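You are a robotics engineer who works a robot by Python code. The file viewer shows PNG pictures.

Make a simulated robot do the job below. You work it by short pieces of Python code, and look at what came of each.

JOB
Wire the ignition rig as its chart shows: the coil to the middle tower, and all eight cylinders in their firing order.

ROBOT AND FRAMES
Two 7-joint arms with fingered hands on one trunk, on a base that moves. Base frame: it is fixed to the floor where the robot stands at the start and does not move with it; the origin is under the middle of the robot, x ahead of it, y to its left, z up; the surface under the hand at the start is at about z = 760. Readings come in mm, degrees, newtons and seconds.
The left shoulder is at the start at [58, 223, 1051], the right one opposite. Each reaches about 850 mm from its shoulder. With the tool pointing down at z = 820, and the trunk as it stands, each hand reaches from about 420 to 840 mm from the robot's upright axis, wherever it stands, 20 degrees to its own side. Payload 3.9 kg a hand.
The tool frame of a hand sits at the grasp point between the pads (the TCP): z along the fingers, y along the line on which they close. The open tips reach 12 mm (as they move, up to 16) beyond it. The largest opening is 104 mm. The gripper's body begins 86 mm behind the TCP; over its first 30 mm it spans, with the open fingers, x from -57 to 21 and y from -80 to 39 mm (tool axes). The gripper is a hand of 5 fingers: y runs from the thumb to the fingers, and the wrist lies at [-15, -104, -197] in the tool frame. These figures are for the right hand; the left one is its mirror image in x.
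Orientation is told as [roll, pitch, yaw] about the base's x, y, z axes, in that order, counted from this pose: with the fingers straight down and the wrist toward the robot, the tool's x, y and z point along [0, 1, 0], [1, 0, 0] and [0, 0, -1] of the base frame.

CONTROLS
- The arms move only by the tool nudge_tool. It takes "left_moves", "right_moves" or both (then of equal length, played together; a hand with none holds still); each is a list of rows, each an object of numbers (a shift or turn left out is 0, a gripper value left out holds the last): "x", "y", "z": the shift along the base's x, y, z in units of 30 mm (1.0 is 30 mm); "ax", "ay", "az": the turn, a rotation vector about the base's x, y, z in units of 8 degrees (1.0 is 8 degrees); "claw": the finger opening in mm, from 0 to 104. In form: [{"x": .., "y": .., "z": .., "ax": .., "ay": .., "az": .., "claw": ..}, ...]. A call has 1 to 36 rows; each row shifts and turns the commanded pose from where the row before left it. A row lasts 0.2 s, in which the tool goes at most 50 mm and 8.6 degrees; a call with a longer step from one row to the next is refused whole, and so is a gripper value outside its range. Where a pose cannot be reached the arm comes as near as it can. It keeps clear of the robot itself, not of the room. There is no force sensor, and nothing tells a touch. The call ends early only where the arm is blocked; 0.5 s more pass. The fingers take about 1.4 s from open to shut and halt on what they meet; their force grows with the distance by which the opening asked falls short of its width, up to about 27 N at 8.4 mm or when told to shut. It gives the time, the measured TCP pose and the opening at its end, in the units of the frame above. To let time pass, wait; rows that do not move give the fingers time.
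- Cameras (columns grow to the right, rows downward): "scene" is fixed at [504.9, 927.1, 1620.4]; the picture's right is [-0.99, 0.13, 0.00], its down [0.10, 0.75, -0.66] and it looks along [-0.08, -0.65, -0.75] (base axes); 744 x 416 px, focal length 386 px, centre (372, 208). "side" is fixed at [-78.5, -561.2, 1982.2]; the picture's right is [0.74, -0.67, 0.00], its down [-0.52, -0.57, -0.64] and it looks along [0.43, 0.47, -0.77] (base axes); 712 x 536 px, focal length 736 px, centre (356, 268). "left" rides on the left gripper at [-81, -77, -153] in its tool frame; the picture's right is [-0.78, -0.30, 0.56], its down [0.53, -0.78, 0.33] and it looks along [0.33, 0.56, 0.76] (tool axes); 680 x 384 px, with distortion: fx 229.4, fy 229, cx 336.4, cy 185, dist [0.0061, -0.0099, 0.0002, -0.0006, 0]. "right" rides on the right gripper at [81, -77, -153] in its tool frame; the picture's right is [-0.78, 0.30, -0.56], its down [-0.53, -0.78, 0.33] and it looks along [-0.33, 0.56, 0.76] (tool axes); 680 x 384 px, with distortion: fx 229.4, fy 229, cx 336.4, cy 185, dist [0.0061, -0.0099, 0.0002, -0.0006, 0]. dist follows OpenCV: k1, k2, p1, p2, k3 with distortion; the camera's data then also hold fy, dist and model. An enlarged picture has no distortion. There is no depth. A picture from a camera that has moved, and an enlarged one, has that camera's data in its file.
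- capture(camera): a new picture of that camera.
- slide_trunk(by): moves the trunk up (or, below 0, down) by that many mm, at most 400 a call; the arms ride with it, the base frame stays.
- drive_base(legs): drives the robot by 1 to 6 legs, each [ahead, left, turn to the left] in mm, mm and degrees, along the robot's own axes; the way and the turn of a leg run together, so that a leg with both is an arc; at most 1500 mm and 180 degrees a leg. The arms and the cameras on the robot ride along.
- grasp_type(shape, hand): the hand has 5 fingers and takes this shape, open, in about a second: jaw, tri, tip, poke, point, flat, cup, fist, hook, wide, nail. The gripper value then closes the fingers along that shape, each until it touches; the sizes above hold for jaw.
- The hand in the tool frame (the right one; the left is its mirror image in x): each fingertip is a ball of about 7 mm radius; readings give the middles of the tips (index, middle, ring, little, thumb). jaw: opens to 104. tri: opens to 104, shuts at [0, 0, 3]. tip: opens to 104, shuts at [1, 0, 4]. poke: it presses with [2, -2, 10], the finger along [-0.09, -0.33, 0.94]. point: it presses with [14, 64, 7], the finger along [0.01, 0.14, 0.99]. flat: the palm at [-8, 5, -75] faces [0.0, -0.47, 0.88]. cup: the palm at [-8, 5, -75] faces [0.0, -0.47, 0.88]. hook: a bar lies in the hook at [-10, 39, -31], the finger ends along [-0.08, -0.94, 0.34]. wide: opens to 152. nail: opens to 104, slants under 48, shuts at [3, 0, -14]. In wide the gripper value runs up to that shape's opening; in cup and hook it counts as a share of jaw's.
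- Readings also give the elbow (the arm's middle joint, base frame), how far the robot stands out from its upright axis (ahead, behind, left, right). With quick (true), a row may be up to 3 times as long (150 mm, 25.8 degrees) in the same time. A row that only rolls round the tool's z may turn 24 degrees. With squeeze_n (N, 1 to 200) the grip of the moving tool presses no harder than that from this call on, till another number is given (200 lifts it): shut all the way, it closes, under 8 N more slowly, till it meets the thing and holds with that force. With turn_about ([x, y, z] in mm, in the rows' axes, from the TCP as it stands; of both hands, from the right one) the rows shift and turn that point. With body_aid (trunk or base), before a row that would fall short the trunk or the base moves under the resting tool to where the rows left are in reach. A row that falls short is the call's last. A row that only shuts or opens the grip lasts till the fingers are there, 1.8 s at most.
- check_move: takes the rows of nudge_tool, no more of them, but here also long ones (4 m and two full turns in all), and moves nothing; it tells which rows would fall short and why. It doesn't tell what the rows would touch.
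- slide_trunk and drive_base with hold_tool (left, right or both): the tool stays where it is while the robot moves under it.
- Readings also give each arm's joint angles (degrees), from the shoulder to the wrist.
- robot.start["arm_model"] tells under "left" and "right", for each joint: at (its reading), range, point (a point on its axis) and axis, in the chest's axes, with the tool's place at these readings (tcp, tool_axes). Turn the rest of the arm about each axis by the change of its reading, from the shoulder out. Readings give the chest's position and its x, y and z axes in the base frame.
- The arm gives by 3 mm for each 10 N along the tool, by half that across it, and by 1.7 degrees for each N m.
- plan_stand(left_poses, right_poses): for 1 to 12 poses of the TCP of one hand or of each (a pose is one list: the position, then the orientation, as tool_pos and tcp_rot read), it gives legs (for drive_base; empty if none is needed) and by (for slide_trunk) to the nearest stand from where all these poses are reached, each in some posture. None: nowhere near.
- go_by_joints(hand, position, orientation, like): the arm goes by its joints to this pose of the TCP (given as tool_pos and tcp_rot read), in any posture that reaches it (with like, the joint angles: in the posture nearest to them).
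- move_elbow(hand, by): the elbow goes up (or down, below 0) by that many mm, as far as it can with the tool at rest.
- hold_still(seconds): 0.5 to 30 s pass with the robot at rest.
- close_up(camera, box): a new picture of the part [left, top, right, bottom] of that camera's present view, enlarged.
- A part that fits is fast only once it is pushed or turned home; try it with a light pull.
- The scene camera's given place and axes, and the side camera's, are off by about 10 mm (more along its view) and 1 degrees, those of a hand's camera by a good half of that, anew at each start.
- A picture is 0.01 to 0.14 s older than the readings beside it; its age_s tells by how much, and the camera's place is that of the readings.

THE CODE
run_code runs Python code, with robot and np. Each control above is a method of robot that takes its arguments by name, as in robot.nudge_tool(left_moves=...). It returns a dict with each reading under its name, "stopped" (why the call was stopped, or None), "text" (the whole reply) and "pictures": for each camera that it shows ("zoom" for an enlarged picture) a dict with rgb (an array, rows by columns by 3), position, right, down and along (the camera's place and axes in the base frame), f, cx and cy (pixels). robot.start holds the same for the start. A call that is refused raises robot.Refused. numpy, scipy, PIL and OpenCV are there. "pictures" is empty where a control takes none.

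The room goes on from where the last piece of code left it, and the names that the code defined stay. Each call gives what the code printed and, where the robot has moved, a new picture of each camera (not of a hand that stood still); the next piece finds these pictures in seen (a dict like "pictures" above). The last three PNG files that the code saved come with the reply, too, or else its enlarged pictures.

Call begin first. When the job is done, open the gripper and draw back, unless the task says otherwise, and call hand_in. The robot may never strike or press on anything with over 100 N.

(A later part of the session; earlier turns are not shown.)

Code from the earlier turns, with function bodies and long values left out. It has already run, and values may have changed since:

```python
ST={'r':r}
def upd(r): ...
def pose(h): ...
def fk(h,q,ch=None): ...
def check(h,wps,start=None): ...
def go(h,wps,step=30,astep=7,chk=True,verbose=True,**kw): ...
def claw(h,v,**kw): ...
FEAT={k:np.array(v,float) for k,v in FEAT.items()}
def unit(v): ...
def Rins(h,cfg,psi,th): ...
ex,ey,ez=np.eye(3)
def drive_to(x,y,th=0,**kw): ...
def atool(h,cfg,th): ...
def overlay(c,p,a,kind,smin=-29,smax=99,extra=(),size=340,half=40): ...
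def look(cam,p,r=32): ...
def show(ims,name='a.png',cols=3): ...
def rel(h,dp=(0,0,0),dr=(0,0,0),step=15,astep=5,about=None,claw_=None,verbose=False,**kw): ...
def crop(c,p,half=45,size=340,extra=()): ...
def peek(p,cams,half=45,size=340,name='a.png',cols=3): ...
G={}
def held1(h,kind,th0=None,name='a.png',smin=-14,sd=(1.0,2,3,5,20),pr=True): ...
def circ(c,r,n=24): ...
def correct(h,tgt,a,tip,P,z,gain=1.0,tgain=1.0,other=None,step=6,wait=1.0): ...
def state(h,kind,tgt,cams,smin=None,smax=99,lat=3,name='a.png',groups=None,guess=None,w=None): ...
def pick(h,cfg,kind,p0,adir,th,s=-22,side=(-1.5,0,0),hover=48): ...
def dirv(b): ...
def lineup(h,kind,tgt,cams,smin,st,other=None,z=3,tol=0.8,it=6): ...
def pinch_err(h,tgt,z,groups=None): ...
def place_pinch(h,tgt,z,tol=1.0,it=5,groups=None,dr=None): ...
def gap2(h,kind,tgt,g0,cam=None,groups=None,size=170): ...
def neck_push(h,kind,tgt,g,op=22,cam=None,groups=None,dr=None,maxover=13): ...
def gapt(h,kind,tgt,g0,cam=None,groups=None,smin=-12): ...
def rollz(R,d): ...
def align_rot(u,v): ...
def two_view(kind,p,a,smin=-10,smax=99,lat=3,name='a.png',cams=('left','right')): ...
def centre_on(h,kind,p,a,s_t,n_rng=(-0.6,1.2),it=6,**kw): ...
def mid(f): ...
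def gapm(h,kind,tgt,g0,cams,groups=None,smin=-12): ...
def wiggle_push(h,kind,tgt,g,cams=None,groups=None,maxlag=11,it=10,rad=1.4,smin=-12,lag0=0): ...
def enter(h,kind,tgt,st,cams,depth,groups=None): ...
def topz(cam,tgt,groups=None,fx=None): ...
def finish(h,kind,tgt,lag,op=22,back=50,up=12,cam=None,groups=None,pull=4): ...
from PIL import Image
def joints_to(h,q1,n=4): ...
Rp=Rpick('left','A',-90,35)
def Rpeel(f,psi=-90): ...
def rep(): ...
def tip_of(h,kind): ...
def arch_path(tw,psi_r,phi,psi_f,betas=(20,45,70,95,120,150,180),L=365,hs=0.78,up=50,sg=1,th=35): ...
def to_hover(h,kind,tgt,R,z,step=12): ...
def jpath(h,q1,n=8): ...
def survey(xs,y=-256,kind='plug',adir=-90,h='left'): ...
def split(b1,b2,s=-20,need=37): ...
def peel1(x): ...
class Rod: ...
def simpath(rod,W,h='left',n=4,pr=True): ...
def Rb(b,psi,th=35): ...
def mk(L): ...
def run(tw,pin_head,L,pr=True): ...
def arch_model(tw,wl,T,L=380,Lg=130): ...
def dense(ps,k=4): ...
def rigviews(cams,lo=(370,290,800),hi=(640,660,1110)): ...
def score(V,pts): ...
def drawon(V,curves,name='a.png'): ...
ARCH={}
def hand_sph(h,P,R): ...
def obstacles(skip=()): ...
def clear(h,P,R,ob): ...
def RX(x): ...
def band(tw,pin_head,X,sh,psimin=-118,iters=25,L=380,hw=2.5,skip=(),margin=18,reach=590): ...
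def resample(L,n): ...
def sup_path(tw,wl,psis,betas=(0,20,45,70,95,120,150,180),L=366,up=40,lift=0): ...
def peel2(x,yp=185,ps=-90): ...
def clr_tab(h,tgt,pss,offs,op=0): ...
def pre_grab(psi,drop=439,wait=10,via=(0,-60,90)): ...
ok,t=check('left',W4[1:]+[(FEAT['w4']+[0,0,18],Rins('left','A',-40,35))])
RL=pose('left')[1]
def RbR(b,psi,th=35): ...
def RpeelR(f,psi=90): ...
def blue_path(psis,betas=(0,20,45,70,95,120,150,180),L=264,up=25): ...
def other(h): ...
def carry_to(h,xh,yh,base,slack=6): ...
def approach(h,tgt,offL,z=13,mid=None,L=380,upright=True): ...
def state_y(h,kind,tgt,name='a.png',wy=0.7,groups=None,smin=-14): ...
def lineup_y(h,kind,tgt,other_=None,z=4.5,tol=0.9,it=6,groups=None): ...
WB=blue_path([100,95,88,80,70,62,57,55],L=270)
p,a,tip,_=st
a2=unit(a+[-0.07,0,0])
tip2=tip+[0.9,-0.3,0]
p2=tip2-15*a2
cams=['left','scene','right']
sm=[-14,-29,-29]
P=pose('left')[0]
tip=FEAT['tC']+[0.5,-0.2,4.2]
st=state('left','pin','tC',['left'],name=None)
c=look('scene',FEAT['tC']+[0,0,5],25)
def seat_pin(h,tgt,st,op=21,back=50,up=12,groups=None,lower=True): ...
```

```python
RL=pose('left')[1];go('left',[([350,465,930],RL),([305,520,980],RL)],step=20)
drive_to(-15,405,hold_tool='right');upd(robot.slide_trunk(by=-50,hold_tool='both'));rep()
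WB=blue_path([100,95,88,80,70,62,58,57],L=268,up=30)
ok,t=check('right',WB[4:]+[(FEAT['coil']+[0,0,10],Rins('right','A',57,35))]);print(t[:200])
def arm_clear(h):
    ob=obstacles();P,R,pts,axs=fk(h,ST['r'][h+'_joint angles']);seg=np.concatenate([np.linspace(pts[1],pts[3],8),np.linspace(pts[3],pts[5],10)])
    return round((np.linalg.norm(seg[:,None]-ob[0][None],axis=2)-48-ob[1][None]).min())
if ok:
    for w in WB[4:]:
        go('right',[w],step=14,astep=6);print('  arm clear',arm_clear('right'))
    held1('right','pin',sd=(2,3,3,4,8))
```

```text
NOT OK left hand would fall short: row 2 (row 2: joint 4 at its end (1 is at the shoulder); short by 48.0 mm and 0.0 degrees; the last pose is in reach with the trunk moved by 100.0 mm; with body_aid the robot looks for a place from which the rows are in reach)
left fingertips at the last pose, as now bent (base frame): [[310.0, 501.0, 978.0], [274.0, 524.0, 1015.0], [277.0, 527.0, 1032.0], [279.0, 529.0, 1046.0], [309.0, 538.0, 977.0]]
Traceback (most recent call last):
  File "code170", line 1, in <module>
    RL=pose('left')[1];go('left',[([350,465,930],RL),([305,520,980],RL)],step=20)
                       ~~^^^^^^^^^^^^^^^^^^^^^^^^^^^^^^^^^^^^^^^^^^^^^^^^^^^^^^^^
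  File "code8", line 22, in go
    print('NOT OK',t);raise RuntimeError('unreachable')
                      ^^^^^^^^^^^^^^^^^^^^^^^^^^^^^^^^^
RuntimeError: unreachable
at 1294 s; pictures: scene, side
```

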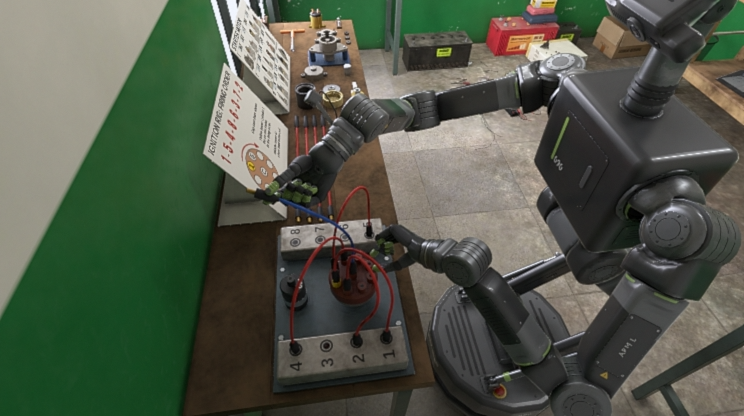

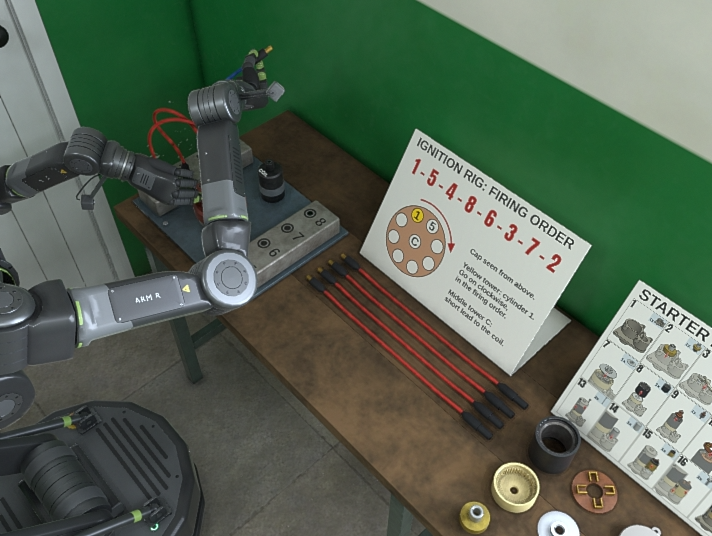

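```python
RL=pose('left')[1];R3=Rins('left','A',-30,35)
W=[([365,463,925],RL),([355,470,1000],R3),([360,500,1130],R3),([420,640,1190],R3)]
ob=obstacles();print([round(clear('left',np.array(P,float),R,ob).min()) for P,R in W])
go('left',W,step=22)
drive_to(-15,405,hold_tool='right');upd(robot.slide_trunk(by=-50,hold_tool='both'));rep()
WB=blue_path([100,95,88,80,70,62,58,57],L=268,up=30)
ok,t=check('right',WB[4:]+[(FEAT['coil']+[0,0,10],Rins('right','A',57,35))]);print(t[:200])
def arm_clear(h):
    ob=obstacles();P,R,pts,axs=fk(h,ST['r'][h+'_joint angles']);seg=np.concatenate([np.linspace(pts[1],pts[3],8),np.linspace(pts[3],pts[5],10)])
    return round((np.linalg.norm(seg[:,None]-ob[0][None],axis=2)-48-ob[1][None]).min())
if ok:
    for w in WB[4:]:
        go('right',[w],step=14,astep=6);print('  arm clear',arm_clear('right'))
    held1('right','pin',sd=(2,3,3,4,8))
```

```text
[72, 70, 115, 156]
left at [ 420.3  640.1 1191.2] [  55.1    0.  -120.1] err [0.3 0.1 1.2] [-0.1 -0.1 -0.1] q [68.9, 48.6, -16.4, 96.7, -69.6, 90.1, 88.7] elb [169.2, 874.4, 1075.9]
base [-11.3, 404.9, -0.5] L [478.0, 633.9, 1189.4] R [608.7, 457.2, 1134.5] out [639.0, 385.0, 542.0, 371.0] t 1301.3
t 1302.9 base [-11.3, 404.9, -0.5] chest [-9.6, 408.1, 1102.7] [-216.0, 175.0]
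  left [477.2, 635.1, 1191.4] [55.1, 0.0, -120.2] op 22.6 q [80.8, 47.2, -17.4, 94.1, -68.5, 94.1, 94.0] elb [255.7, 864.7, 1057.6]
  right [606.5, 457.4, 1135.3] [124.9, 70.0, -10.1] op 12.9 q [77.3, 14.8, -47.4, 99.5, -140.2, 71.1, 11.1] elb [334.5, 111.3, 1006.9]
every row is in reach
right fingertips at the last pose, as now bent (base frame): [[604.0, 469.0, 876.0], [590.0, 423.0, 920.0], [594.0, 425.0, 938.0], [597.0, 428.0, 950.0], [626.0, 454.0, 877.0]]
right at [ 632.1  454.4 1082.4] [-54.9  84.8 160.1] err [-0.5 -0.2 -0.3] [0.1 0.2 0. ] q [83.0, 11.9, -50.9, 87.3, -128.3, 78.1, 27.6] elb [346.0, 126.8, 1033.7]
  arm clear 91
right at [ 642.9  453.8 1031.1] [-55.   60.  152.1] err [ 0.2  0.5 -1.3] [0.  0.  0.1] q [81.6, 7.2, -46.1, 74.8, -118.9, 82.4, 36.8] elb [345.9, 152.8, 1026.5]
  arm clear 75
right at [635.9 457.3 978.1] [-54.9  30.1 148.1] err [0.3 1.3 0.9] [-0.1 -0.   0. ] q [78.2, 4.0, -38.0, 59.9, -104.5, 85.1, 41.1] elb [344.4, 170.2, 1009.0]
  arm clear 65
right at [612.6 460.5 937.9] [-54.8   0.  146.6] err [ 1.6 -0.4  0.6] [-0.2  0.1 -0.4] q [73.7, 1.7, -29.5, 47.0, -90.1, 89.0, 44.6] elb [335.9, 180.2, 985.2]
  arm clear 59
  t 1309.1 op 12.9 n=[(57, 58)] rms=0.09 right in tool: shoulder [19.7 -2.3 15.8] th 37.1 ay 0.1 grip s -23.2 axis pt [ 1.2 -2.3  1.9]
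at 1309 s; pictures: scene, right, left, side, a.png
```

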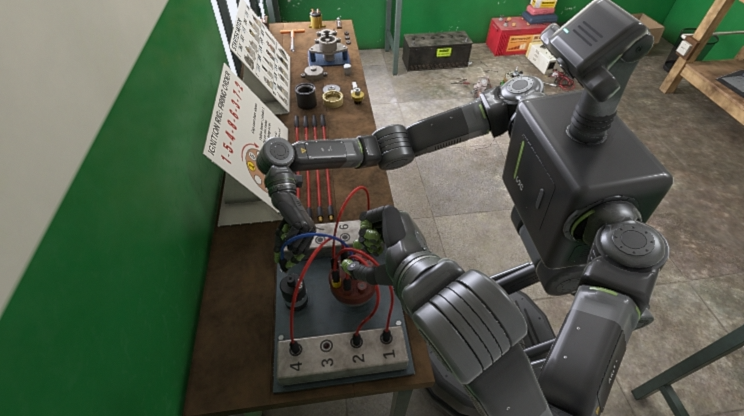

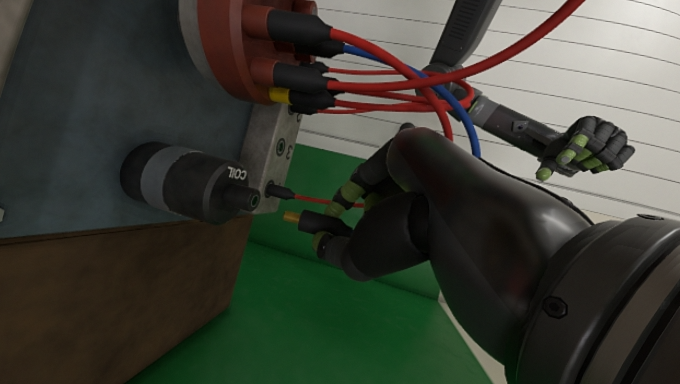

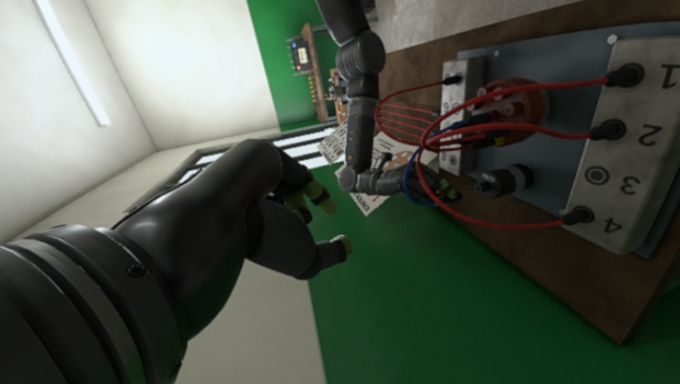

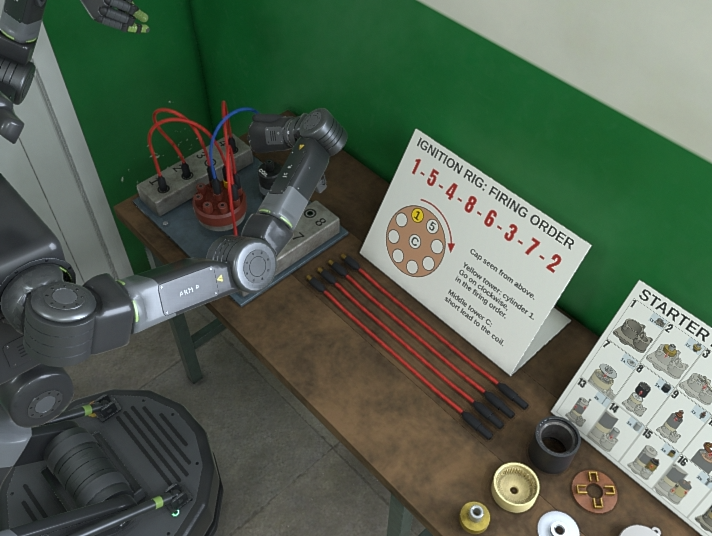

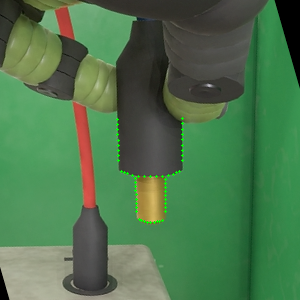

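```python
to_hover('right','pin','coil',pose('right')[1],11)
peek(FEAT['coil']+[0,0,20],['right','left','scene','side'],half=40,name='b.png',cols=4)
st=state('right','pin','coil',['right','left'],smin=[-14,-10])
```

```text
right at [608.  459.6 921.6] [-54.8   0.1 146.6] err [-0.5 -0.8  0.2] [-0.1 -0.1 -0. ] q [71.4, 2.3, -30.0, 48.8, -90.3, 88.1, 44.1] elb [333.2, 176.8, 974.3]
boot [611.6 460.9 896.4] axis% [  0.8  -3.4 -99.9] miss [(0.0, -0.0), (0.0, 0.0)] ang [0.0, 0.0] ['n=[(55, 60)] rms=0.10', 'n=[(44, 48)] rms=0.11']
  tip-hole [0.13, -0.39, 11.53] shoulder-hole [0.0, 0.1, 26.5] tilt [0.4, -1.9] | th 33.8 ay -1.3 s -24.2 axpt [-0.  -0.8  3.5] op 12.9 holes [2, 3]
at 1311 s; pictures: scene, right, side, b.png, a.png
```

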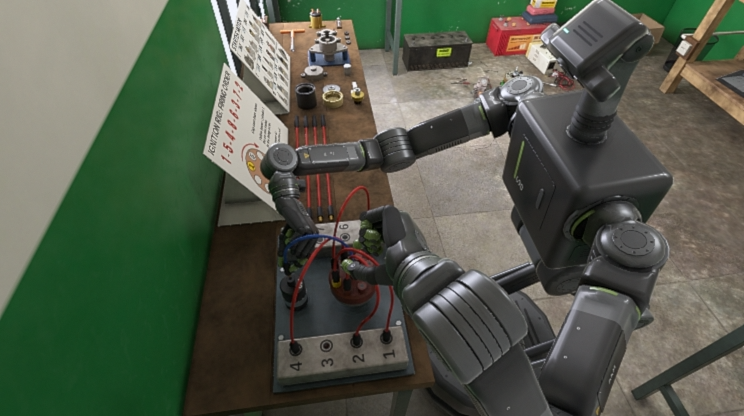

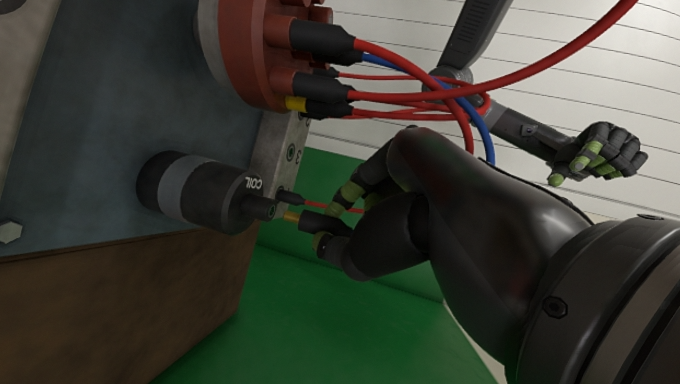

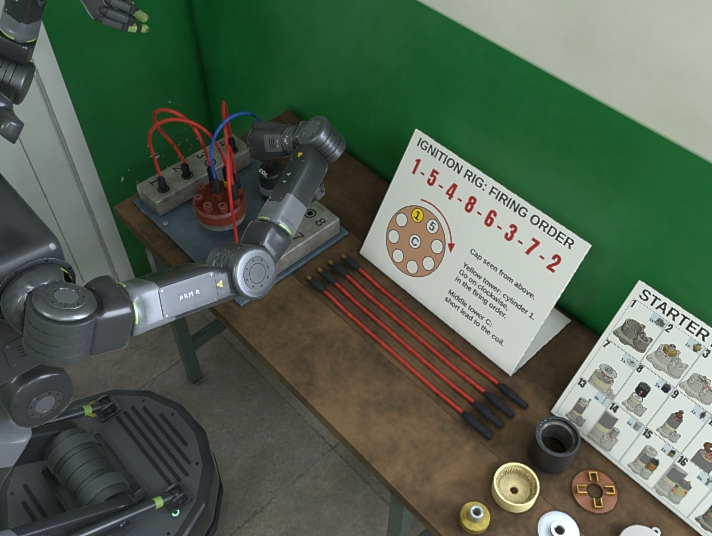

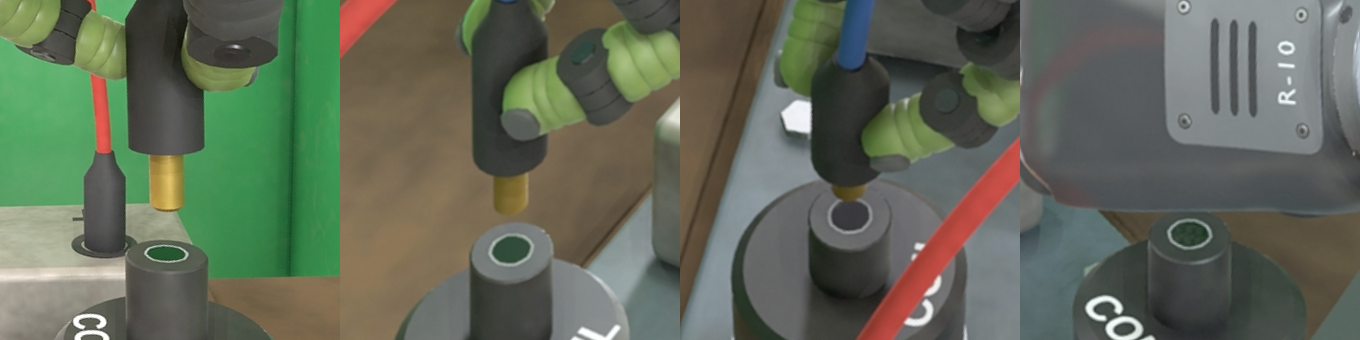

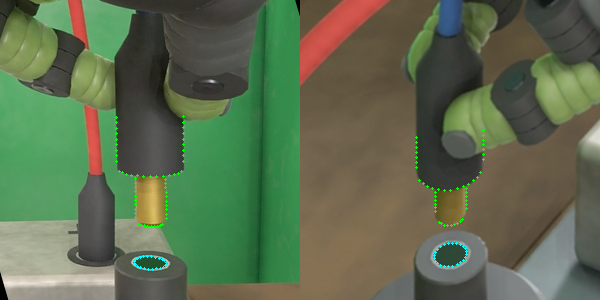

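```python
cams=['right','left'];sm=[-14,-10]
st=lineup('right','pin','coil',cams,sm,st,z=4.5,tol=0.9)
gp=[['w3']]
g=enter('right','pin','coil',st,cams,4.5,gp)
g,lag=wiggle_push('right','pin','coil',g,cams,gp,it=12)
peek(FEAT['coil']+[0,0,15],['right','left'],half=35,name='b.png')
```

```text
boot [611.4 460.3 889.1] axis% [   0.1    0.1 -100. ] miss [(0.0, -0.0), (0.0, 0.0)] ang [0.0, 0.0] ['n=[(57, 60)] rms=0.09', 'n=[(45, 48)] rms=0.13']
  tip-hole [-0.08, -0.52, 4.23] shoulder-hole [-0.1, -0.5, 19.2] tilt [0.1, 0.0] | th 34.0 ay -1.2 s -25.7 axpt [-0.8 -2.6  4.6] op 12.9 holes [2, 3]
  entered: gap 11.7 lat [ 0.2 -0. ] tilt [-0.2  1.2] n=[(37, 37)] rms=0.10 holes 1 gaps [11.7, 11.0]
  gap 9.91 tilt [1.3, -1.4] lag 1.4 slip 1.9 wig 0 n=[(31, 31)] rms=0.07 holes 1 gaps [9.9, 8.5]
  gap 5.82 tilt [0.4, -0.2] lag 2.0 slip 2.2 wig 0 n=[(29, 29)] rms=0.06 holes 1 gaps [5.8, 5.3]
  gap 5.01 tilt [0.3, -1.2] lag 6.5 slip 1.9 wig 0 n=[(29, 29)] rms=0.06 holes 1 gaps [5.0, 4.2]
  gap -0.28 tilt [-0.1, 1.1] lag 6.3 slip 1.3 wig 1 n=[(28, 29)] rms=0.14 holes 1 gaps [-0.3, -0.8]
at 1319 s; pictures: scene, right, side, a.png, b.png
```

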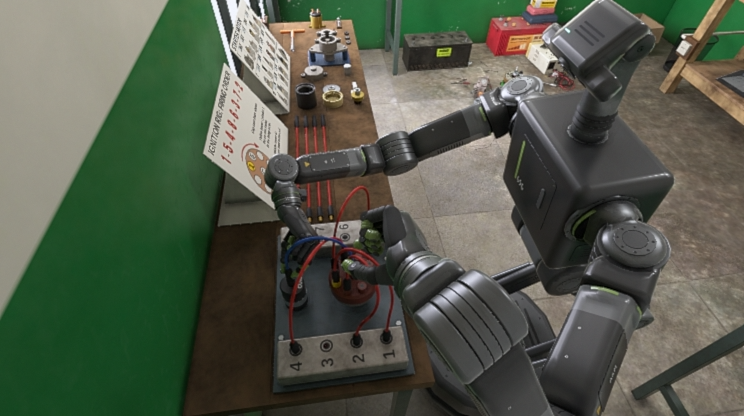

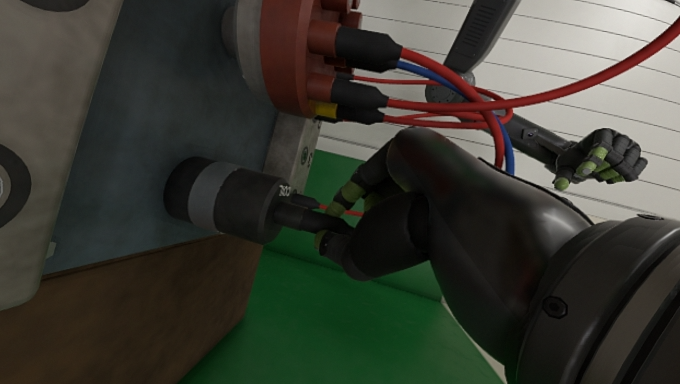

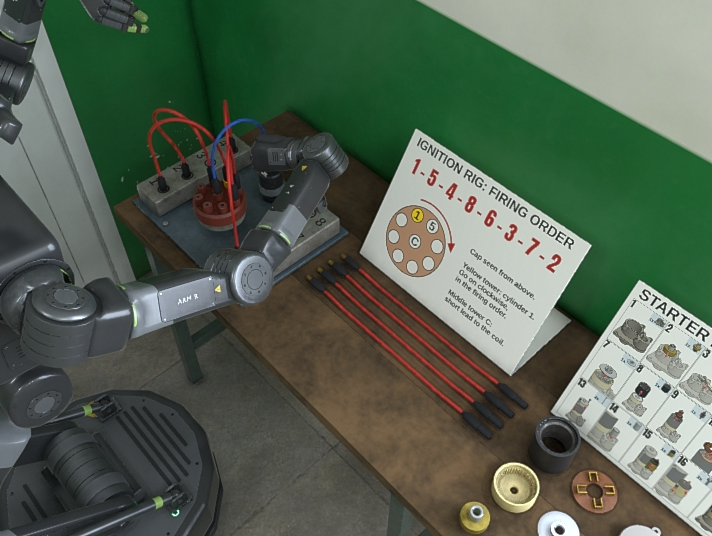

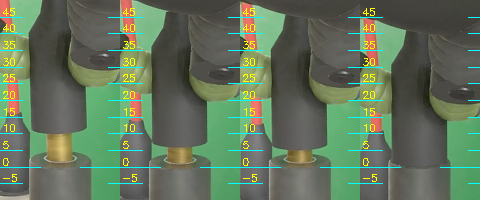

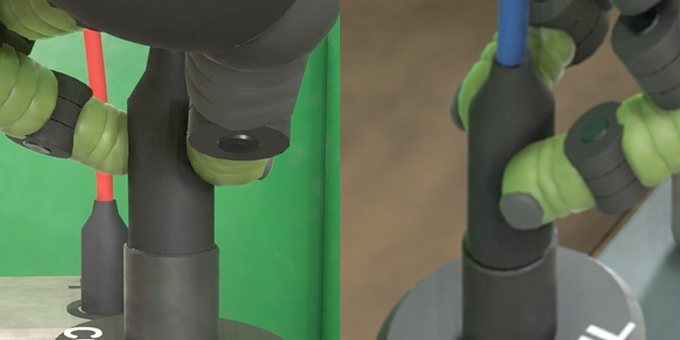

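```python
_=finish('right','pin','coil',lag,op=25,cam='left',back=30,up=8,groups=gp)
RR=pose('right')[1];ob=obstacles();W=[([605,380,930],RR),([580,280,1000],RR),([480,130,1130],Rins('right','A',35,35))];print([round(clear('right',np.array(P,float),R,ob).min()) for P,R in W])
go('right',W,step=22)
ARCH['C']=arch_model('tC','coil',20,L=276).ps
V=rigviews(['scene','side']);drawon(V,ARCH.values(),'b.png');rep()
ob=obstacles();clr_tab('right','t8',(-30,-20,-10,0,10),[(0,0,22),(0,0,48),(-20,0,55),(-40,0,55),(-70,0,55)])
```

```text
pressed top 41.3 [608.5 456.6 893.3]
  pulled top 41.0 [608.7 457.9 894.2]
  free top 41.4
[59, 94, 216]
right at [ 478.8  130.  1131.1] [-55.   -0.3 125.4] err [-1.2  0.   1.1] [0.2 0.2 0.4] q [70.0, 49.7, -11.9, 89.6, -64.1, 98.7, 79.8] elb [224.1, -62.9, 1019.9]
t 1329.3 base [-11.3, 404.9, -0.5] chest [-10.5, 405.7, 1101.2] [-216.0, 175.0]
  left [477.9, 632.8, 1190.1] [55.0, 0.0, -120.1] op 22.6 q [81.3, 47.1, -17.5, 93.8, -68.5, 94.2, 94.0] elb [259.4, 864.1, 1057.6]
  right [478.8, 130.0, 1131.1] [-55.0, -0.3, 125.4] op 29.3 q [70.0, 49.7, -11.9, 89.6, -64.1, 98.7, 79.8] elb [224.1, -62.9, 1019.9]
-30 [(-2, 2), (3, 2), (24, 0), (39, 0), (55, 0)]
-20 [(5, 2), (10, 2), (24, 0), (40, 0), (56, 0)]
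-10 [(9, 0), (11, 0), (26, 0), (42, 0), (57, 0)]
0 [(10, 0), (11, 0), (27, 0), (44, 0), (59, 0)]
10 [(11, 0), (13, 0), (30, 0), (47, 12), (61, 0)]
at 1329 s; pictures: scene, right, side, a.png, b.png
```

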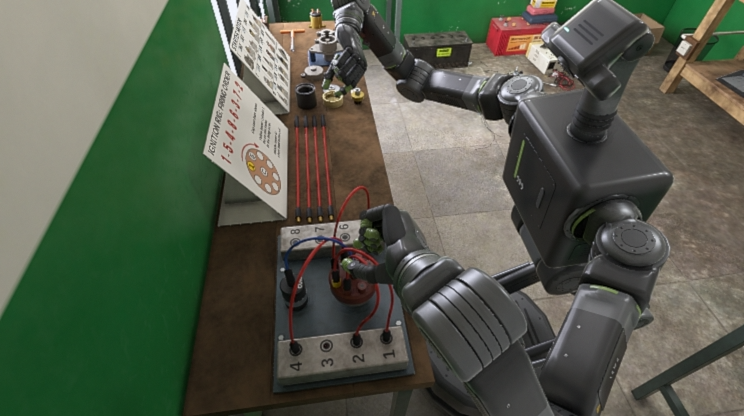

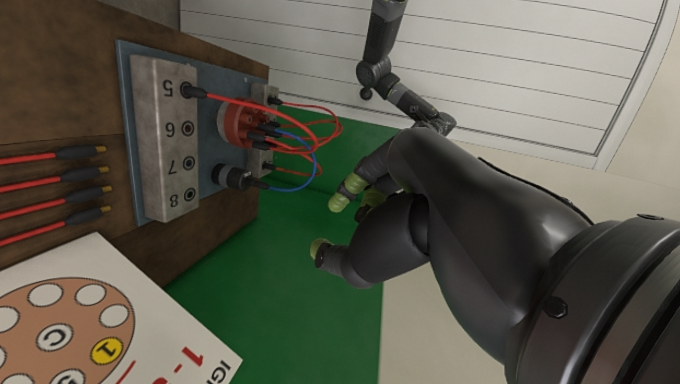

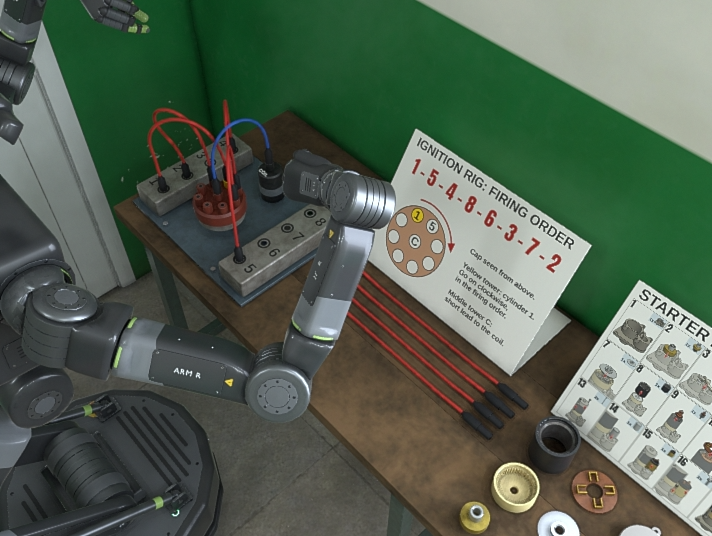

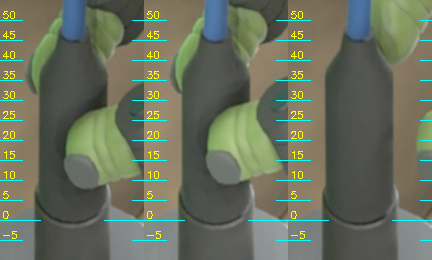

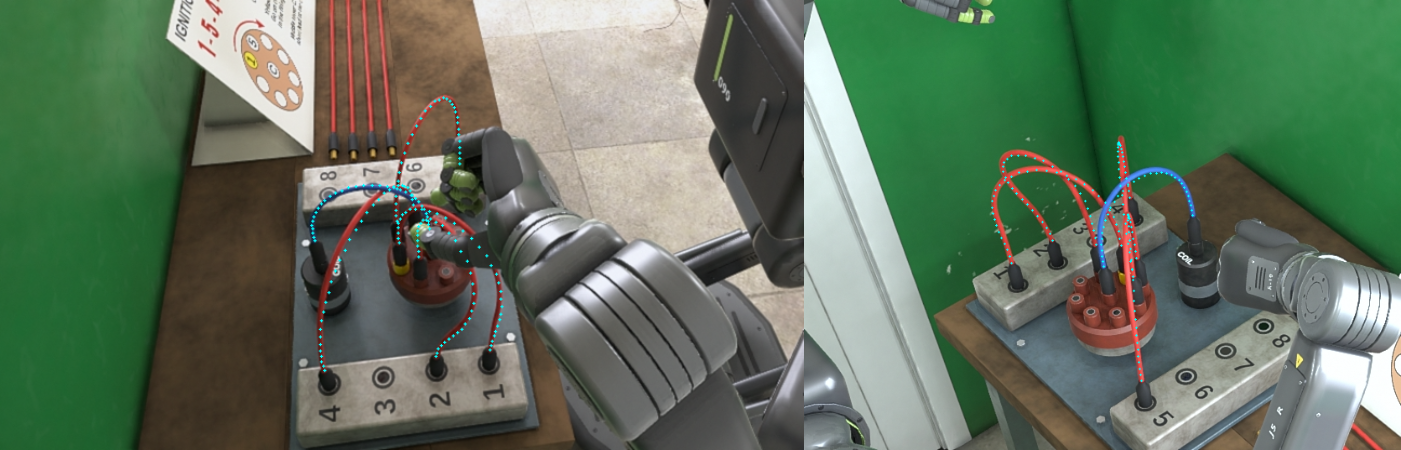

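```python
upd(robot.slide_trunk(by=50));drive_to(-55,-205);rep()
QL1=[105,43,-92,108,58,-55,92];QR1=[132,66,-122,93,-19,62,44]
jpath('right',QR1,4);joints_to('right',QR1,3)
jpath('left',QL1,4);joints_to('left',QL1,5)
```

```text
base [-57.6, -200.2, -0.5] L [432.7, 25.0, 1240.7] R [436.7, -476.8, 1180.4] out [521.0, 385.0, 555.0, 564.0] t 1334.6
t 1334.6 base [-57.6, -200.2, -0.5] chest [-68.9, -200.2, 1152.9] [-268.0, 124.0]
  left [432.7, 25.0, 1240.7] [54.9, 0.1, -120.3] op 22.6 q [83.7, 53.1, -31.1, 91.0, -61.8, 86.5, 88.2] elb [179.1, 275.4, 1131.3]
  right [436.7, -476.8, 1180.4] [-55.0, -0.2, 125.1] op 29.3 q [73.2, 56.5, -27.6, 86.4, -56.9, 90.6, 73.1] elb [150.4, -693.4, 1102.3]
0.0 [ 73.  56. -28.  86. -57.  91.  73.] [ 434. -477. 1181.] elb [ 149. -693. 1103.] wr [ 370. -651. 1306.] cam [ 338. -639. 1202.]
0.25 [ 88.  59. -51.  88. -47.  83.  66.] [ 431. -430. 1183.] elb [ 149. -698. 1146.] wr [ 383. -604. 1314.] cam [ 354. -601. 1209.]
0.5 [103.  61. -75.  90. -38.  76.  59.] [ 428. -410. 1171.] elb [ 137. -703. 1184.] wr [ 387. -584. 1306.] cam [ 359. -584. 1201.]
0.75 [117.  64. -98.  91. -28.  69.  51.] [ 430. -417. 1153.] elb [ 116. -710. 1215.] wr [ 385. -590. 1286.] cam [ 354. -588. 1182.]
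1.0 [ 132.   66. -122.   93.  -19.   62.   44.] [ 436. -445. 1132.] elb [  88. -717. 1236.] wr [ 374. -619. 1259.] cam [ 342. -608. 1155.]
0.33 [429.2, -421.3, 1179.1] [-54.5, 3.9, 133.4] [91.1, 59.6, -56.8, 88.9, -45.1, 81.7, 63.8] [145.8, -700.0, 1156.6] 1336.4
0.67 [427.6, -410.3, 1164.6] [-54.0, 3.4, 133.3] [107.3, 62.8, -83.2, 90.9, -34.6, 72.9, 56.0] [128.0, -708.5, 1196.7] 1337.9
1.0 [434.8, -445.5, 1137.5] [-54.5, 0.3, 125.8] [130.4, 66.8, -117.9, 93.2, -21.3, 63.0, 46.4] [87.1, -718.8, 1228.0] 1340.2
0.0 [ 84.  53. -31.  91. -62.  86.  88.] [ 432.   25. 1242.] elb [ 178.  275. 1134.] wr [ 352.  192. 1368.] cam [ 322.  178. 1264.]
0.25 [ 89.  51. -47.  95. -32.  51.  89.] [ 406. -103. 1330.] elb [ 193.  263. 1148.] wr [ 371.  117. 1345.] cam [ 319.   54. 1272.]
0.5 [ 95.  48. -62.  99.  -2.  16.  90.] [ 444. -155. 1371.] elb [ 205.  251. 1164.] wr [ 378.   50. 1311.] cam [ 311.  -36. 1305.]
0.75 [100.  46. -77. 104.  28. -20.  91.] [ 521. -171. 1276.] elb [ 214.  240. 1181.] wr [ 375.   -3. 1268.] cam [ 349. -100. 1311.]
1.0 [105.  43. -92. 108.  58. -55.  92.] [ 506. -136. 1076.] elb [ 221.  228. 1200.] wr [ 364.  -38. 1219.] cam [ 400. -141. 1233.]
0.2 [407.9, -84.2, 1312.9] [66.5, -26.4, -131.7] [89.7, 52.3, -46.1, 94.8, -35.5, 56.9, 87.6] [187.4, 272.8, 1152.2] 1342.3
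0.4 [418.3, -138.9, 1369.3] [68.6, -57.4, -132.6] [92.4, 49.4, -55.7, 98.3, -13.8, 29.3, 90.0] [199.4, 256.0, 1163.8] 1343.7
0.6 [475.4, -166.1, 1358.8] [-8.9, -76.5, -50.7] [98.3, 47.2, -68.5, 101.5, 6.4, 1.0, 95.2] [207.1, 246.9, 1176.0] 1345.0
0.8 [529.4, -169.3, 1240.5] [-44.0, -45.2, -3.7] [106.5, 45.5, -86.9, 104.8, 30.4, -24.8, 98.9] [210.4, 239.7, 1206.1] 1346.3
1.0 [505.2, -136.5, 1076.2] [-29.9, -10.0, 5.9] [103.7, 43.0, -88.7, 108.4, 58.1, -57.4, 90.8] [223.1, 229.9, 1188.0] 1347.9
at 1348 s; pictures: scene, right, left, side
```

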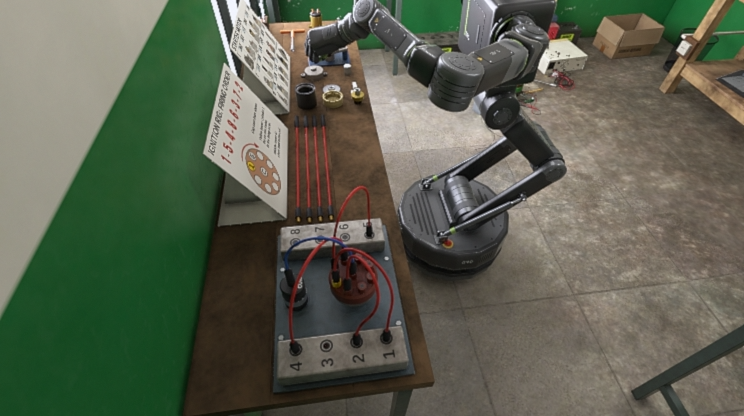

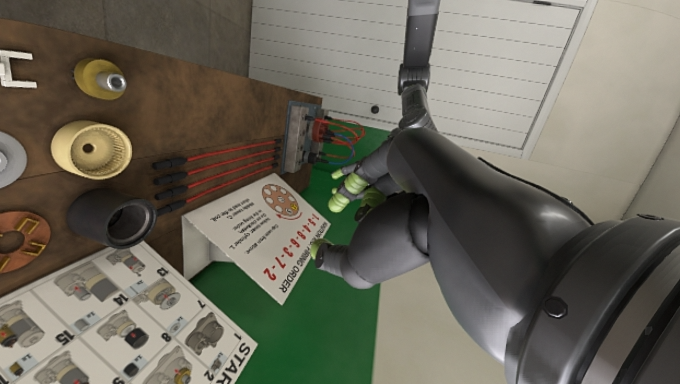

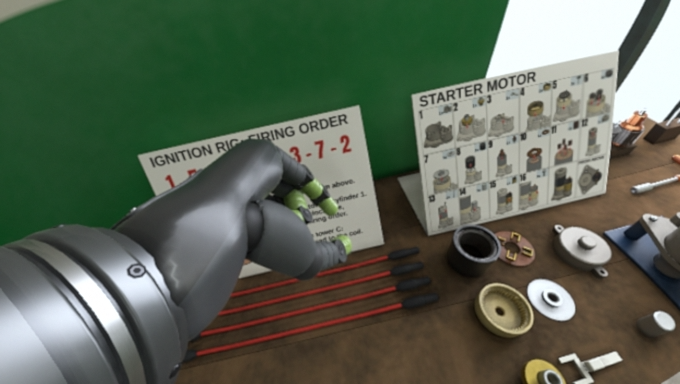

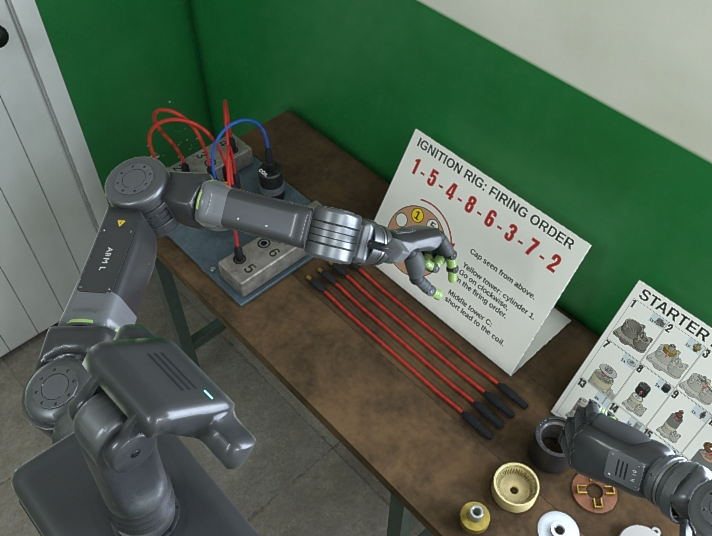

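```python
print(ST['r']['right_shape'],ST['r']['right_opening'],ST['r']['right_fingertips'])
go('left',[([500,-234,900],Rp),([500,-234,835],Rp)],step=25);claw('left',21.5);upd(robot.hold_still(seconds=0.5))
B=survey([512,541])
p1=split(B[0],B[1]);print(p1)
go('left',[([p1[0]-12,-234,830],Rp)],step=20,verbose=False);upd(robot.hold_still(seconds=0.5))
B=survey([p1[0]+2,541]);print(ST['r']['right_shape'],ST['r']['right_opening'],ST['r']['right_fingertips'])
```

```text
tip 29.3 [[1.4, 20.3, 4.0], [-8.5, -4.8, -47.5], [-24.6, -6.4, -56.5], [-36.2, -8.4, -62.3], [0.5, -21.8, 2.9]]
left at [ 499.7 -235.2  835.4] [-35.1   0.   -0.2] err [-0.3 -1.2  0.4] [-0.1  0.  -0.2] q [77.2, 27.9, -95.2, 92.1, 37.7, -38.5, 100.2] elb [259.3, 156.4, 1058.0]
[ 510.8 -257.1  768.7] [  -0.2 -100.     1. ] n=[(82, 101)] rms=0.11 x=[1.2 0.  1.1 0.1 0.6]
[ 541.7 -257.2  768.6] [  -0.4 -100.     0.8] n=[(90, 101)] rms=0.10 x=[-0.8  0.   1.2  0.2  0.4]
  at [-0.1  0.7  0.9]
[ 504.8 -257.1  768.7]
[ 502.3 -257.1  769. ] [ -5.  -99.8   2.7] n=[(84, 101)] rms=0.12 x=[3.6 0.  1.1 2.9 1.6]
[ 541.1 -257.3  768.8] [  -1.5 -100.     1.4] n=[(86, 101)] rms=0.11 x=[-0.3  0.   1.3  0.9  0.8]
tip 29.3 [[1.4, 20.3, 4.0], [-8.5, -4.8, -47.5], [-24.6, -6.4, -56.5], [-36.2, -8.4, -62.3], [0.5, -21.8, 2.9]]
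at 1358 s; pictures: scene, left, side, b.png, a.png
```

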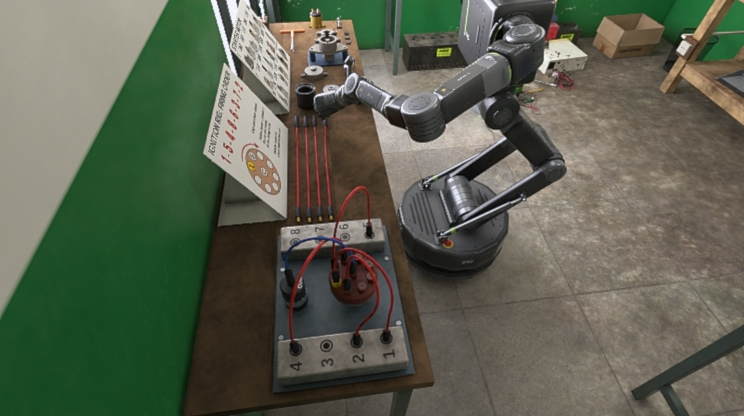

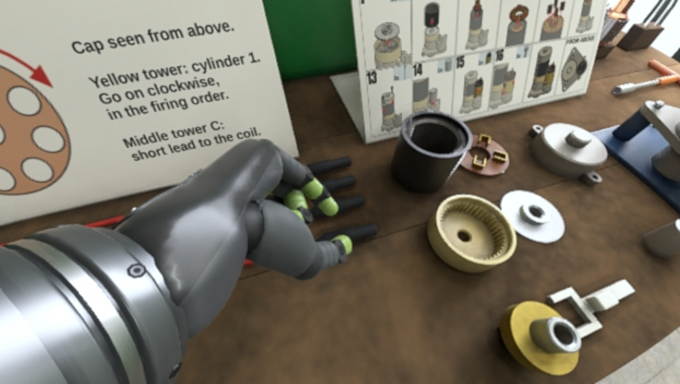

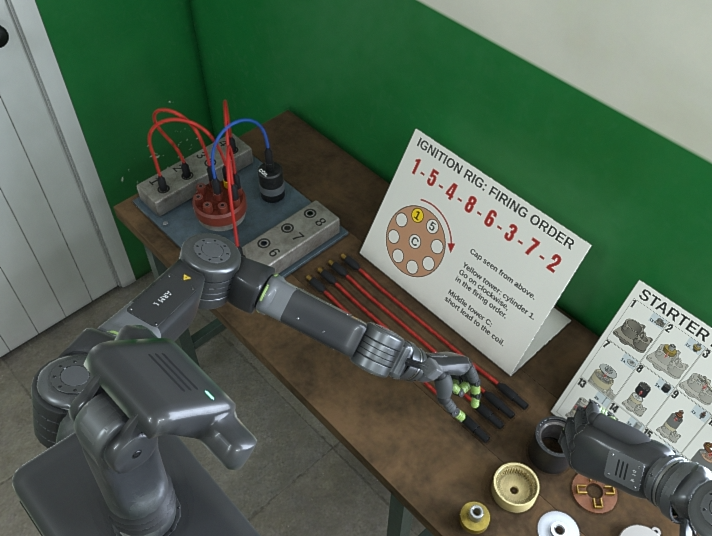

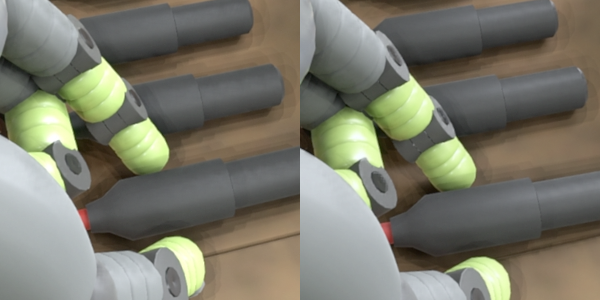

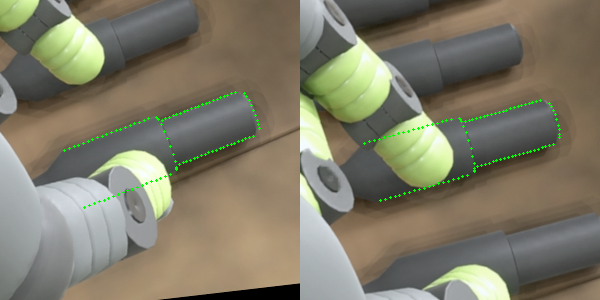

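```python
def tips(h): ft=np.array(ST['r'][h+'_fingertips']);return np.linalg.norm(ft[0]-ft[4])
def fetch(x0,adir,xp,ps=-35,xh=470,yp=192):
    pick('left','A','plug',[x0,-257],adir,35,side=(-1,0,0));Gl=G['left'];print('tips',tips('left'))
    assert 22<tips('left')<30
    x=min(x0,xp)-5
    go('left',[([x0-3,-223,830],Rpeel(5)),([x,-190,900],Rpeel(35)),([x-5,-130,970],Rpeel(65)),([x-10,-50,1030],Rpeel(90,-88))],step=15,astep=5)
    drive_to(-45,30,hold_tool='left');x=xp-8;pm=(ps-88)/2
    W=[([x,50,1110],Rpeel(90,-88)),([x,yp-50,1180],Rpeel(90,pm)),([x,yp-8,1225],Rpeel(90,pm)),([x,yp,1260],Rpeel(90,pm)),([xh,yp-20,1345],Rpeel(90,ps))]
    print(check('left',W)[1][:20])
    go('left',W[:2],step=15,astep=5);go('left',W[2:4],step=6,astep=3);go('left',W[4:],step=8,astep=3)
    held1('left','plug',sd=(2,3,3,4,8),name='b.png');G['left']=Gl
fetch(502.3,-92,510)
```

```text
boot [ 503.7 -255.7  768.9] [ -4.8 -99.9   2.3] n=[(82, 101)] rms=0.10 x=[-1.5  0.  -1.4  0.7  1.3]
 z err 0.5
closed 14.3
  t 1365.5 op 13.7 n=[(77, 81)] rms=0.08 left in tool: shoulder [-15.7  -1.   13.3] th 33.4 ay -2.6 grip s -18.6 axis pt [-0.3 -0.2  3.1]
tips 26.51659857523208
left at [ 489.1  -49.1 1029.4] [-125.1    0.     1.8] err [ 1.8  0.9 -0.6] [-0.1 -0.  -0.2] q [52.0, 51.1, -74.0, 88.9, 55.7, 45.2, 122.2] elb [145.7, 263.6, 1001.4]
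base [-44.1, 28.8, -0.4] L [488.3, -51.4, 1027.8] R [446.9, -216.1, 1135.3] out [574.0, 388.0, 394.0, 589.0] t 1375.8
every row is in reac
left at [ 502.4  142.6 1180.5] [-124.8   -0.1   28.6] err [0.4 0.6 0.5] [0.2 0.  0.1] q [47.5, 43.7, -49.8, 117.2, 130.7, 37.4, 29.6] elb [164.7, 464.3, 976.4]
left at [ 501.   192.5 1258.4] [-125.2    0.2   28.6] err [-1.   0.5 -1.6] [-0.3  0.1  0.1] q [57.7, 53.3, -47.6, 119.7, 148.4, 35.4, 26.2] elb [162.7, 504.8, 1035.7]
left at [ 470.6  172.1 1346.2] [-124.8   -0.2   55. ] err [0.6 0.1 1.2] [0.3 0.  0. ] q [76.7, 38.1, -54.0, 126.8, 158.5, 80.4, -4.1] elb [246.7, 439.2, 1077.2]
  t 1386.8 op 14.4 n=[(79, 81)] rms=0.08 left in tool: shoulder [-15.4   0.5  15.3] th 34.5 ay 0.1 grip s -19.4 axis pt [0.6 0.4 4.3]
at 1387 s; pictures: scene, right, left, side, a.png, b.png
```

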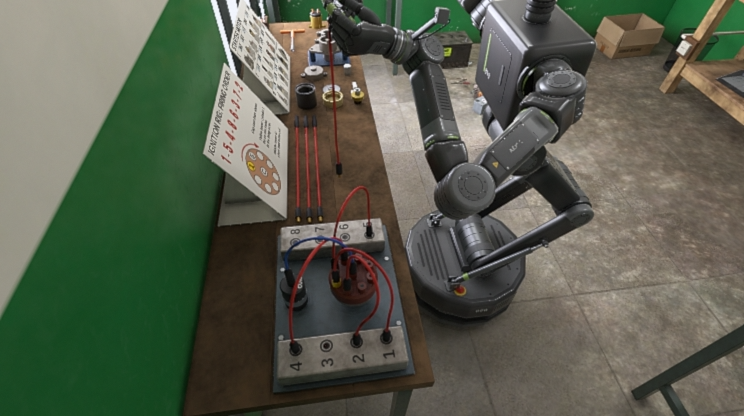

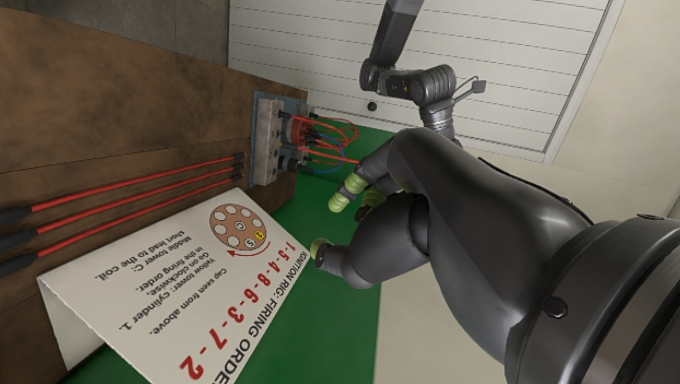

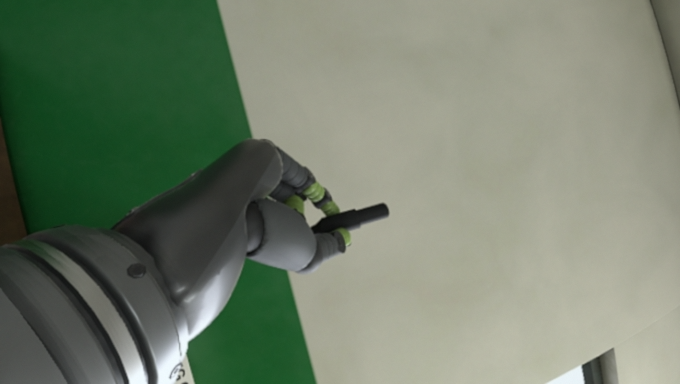

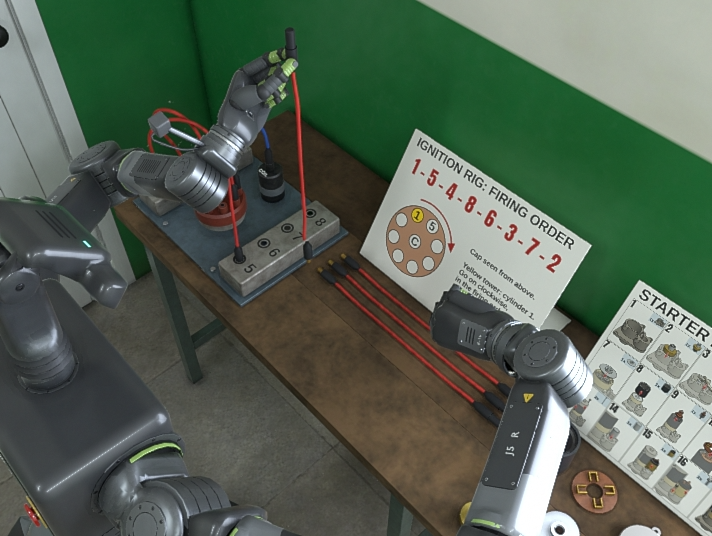

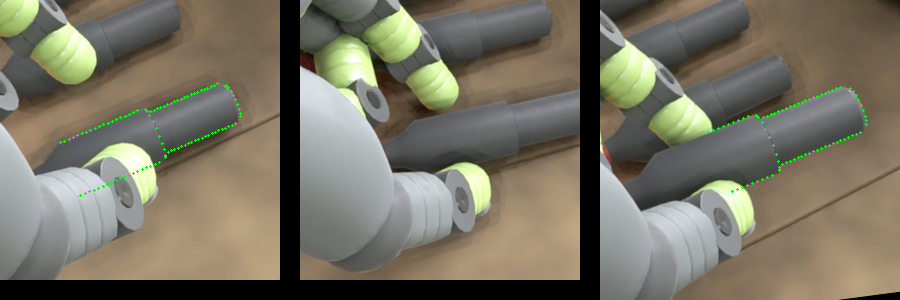

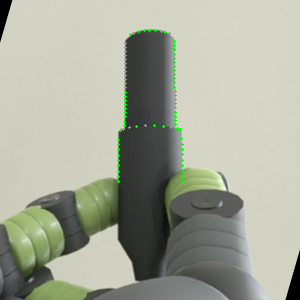

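```python
def pro_path(tw,wl,psis,betas=(0,20,45,70,95,120,150,180),L=366,up=40,zx=None):
    T=FEAT[tw]+[0,0,41];d=(FEAT[wl]-FEAT[tw])*[1,1,0];u=unit(d);hs=np.linalg.norm(d)/(2*L/np.pi);W=[]
    for b,ps in zip(betas,psis):
        br=np.radians(max(b,0.01));R=Rb(b,ps);a=R@atool('left','A',35)
        W.append((T+u*hs*L/br*(1-np.cos(br))+ez*(L/br*np.sin(br)+up*(b/180)**2)+18.5*a,R))
    return W
def relto(W,bs): 
    b=np.array(ST['r']['robot x, y, heading'][:2]);off=np.array([b[0]-bs[0],b[1]-bs[1],0]);return [(np.array(P,float)+off,R) for P,R in W]
ob=obstacles()
for psis in([30,40,50,58,64,68,68,68],[0,15,35,50,62,68,68,68]):
    W8=pro_path('t8','w8',psis,up=30);W8e=W8+[(FEAT['w8']+[0,0,15],Rins('left','A',68,35))]
    rod=Rod(FEAT['t8']+[0,0,41],-35);o=simpath(rod,[(W8[0][0],Rb(0,-35))]+W8e,pr=False);print(psis,[round(float(v[0]),1) for v in o],round(o[-1][2]),'clear',[round(clear('left',P,R,ob).min()) for P,R in W8e])
    for bs in[(-40,-40),(-40,-140)]:
        seq=relto([([372,428,1338],Rb(0,-35)),([450,430,1305],Rb(0,-35))],(-60,340))+relto([(W8[0][0],Rb(0,-20))],(-50,180))+relto(W8e,bs)
        print('  ',bs,check('left',seq)[1][:170].split('\n')[0])
```

```text
[30, 40, 50, 58, 64, 68, 68, 68] [2.1, 6.1, 0.6, 0.9, 1.1, 1.1, 1.1, 1.0, 3.3] 76 clear [140, 103, 73, 61, 60, 66, 67, 74, 55]
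   (-40, -40) left hand would fall short: row 12, 13 (row 12: joint 5, 7 at its end (1 is at the shoulder); short by 61.0 mm and 27.0 degrees; another posture of the arm reaches the la
   (-40, -140) left hand would fall short: row 11, 12, 13 (row 11: joint 5 at its end (1 is at the shoulder); short by 19.0 mm and 7.0 degrees; another posture of the arm reaches the la
[0, 15, 35, 50, 62, 68, 68, 68] [1.1, 4.8, -0.5, 0.7, 1.1, 1.1, 1.1, 1.0, 3.3] 76 clear [160, 99, 55, 43, 54, 66, 67, 74, 55]
   (-40, -40) left hand would fall short: row 12, 13 (row 12: joint 5, 7 at its end (1 is at the shoulder); short by 61.0 mm and 27.0 degrees; another posture of the arm reaches the la
   (-40, -140) left hand would fall short: row 11, 12, 13 (row 11: joint 5 at its end (1 is at the shoulder); short by 19.0 mm and 7.0 degrees; another posture of the arm reaches the la
at 1390 s; pictures: scene, side
```

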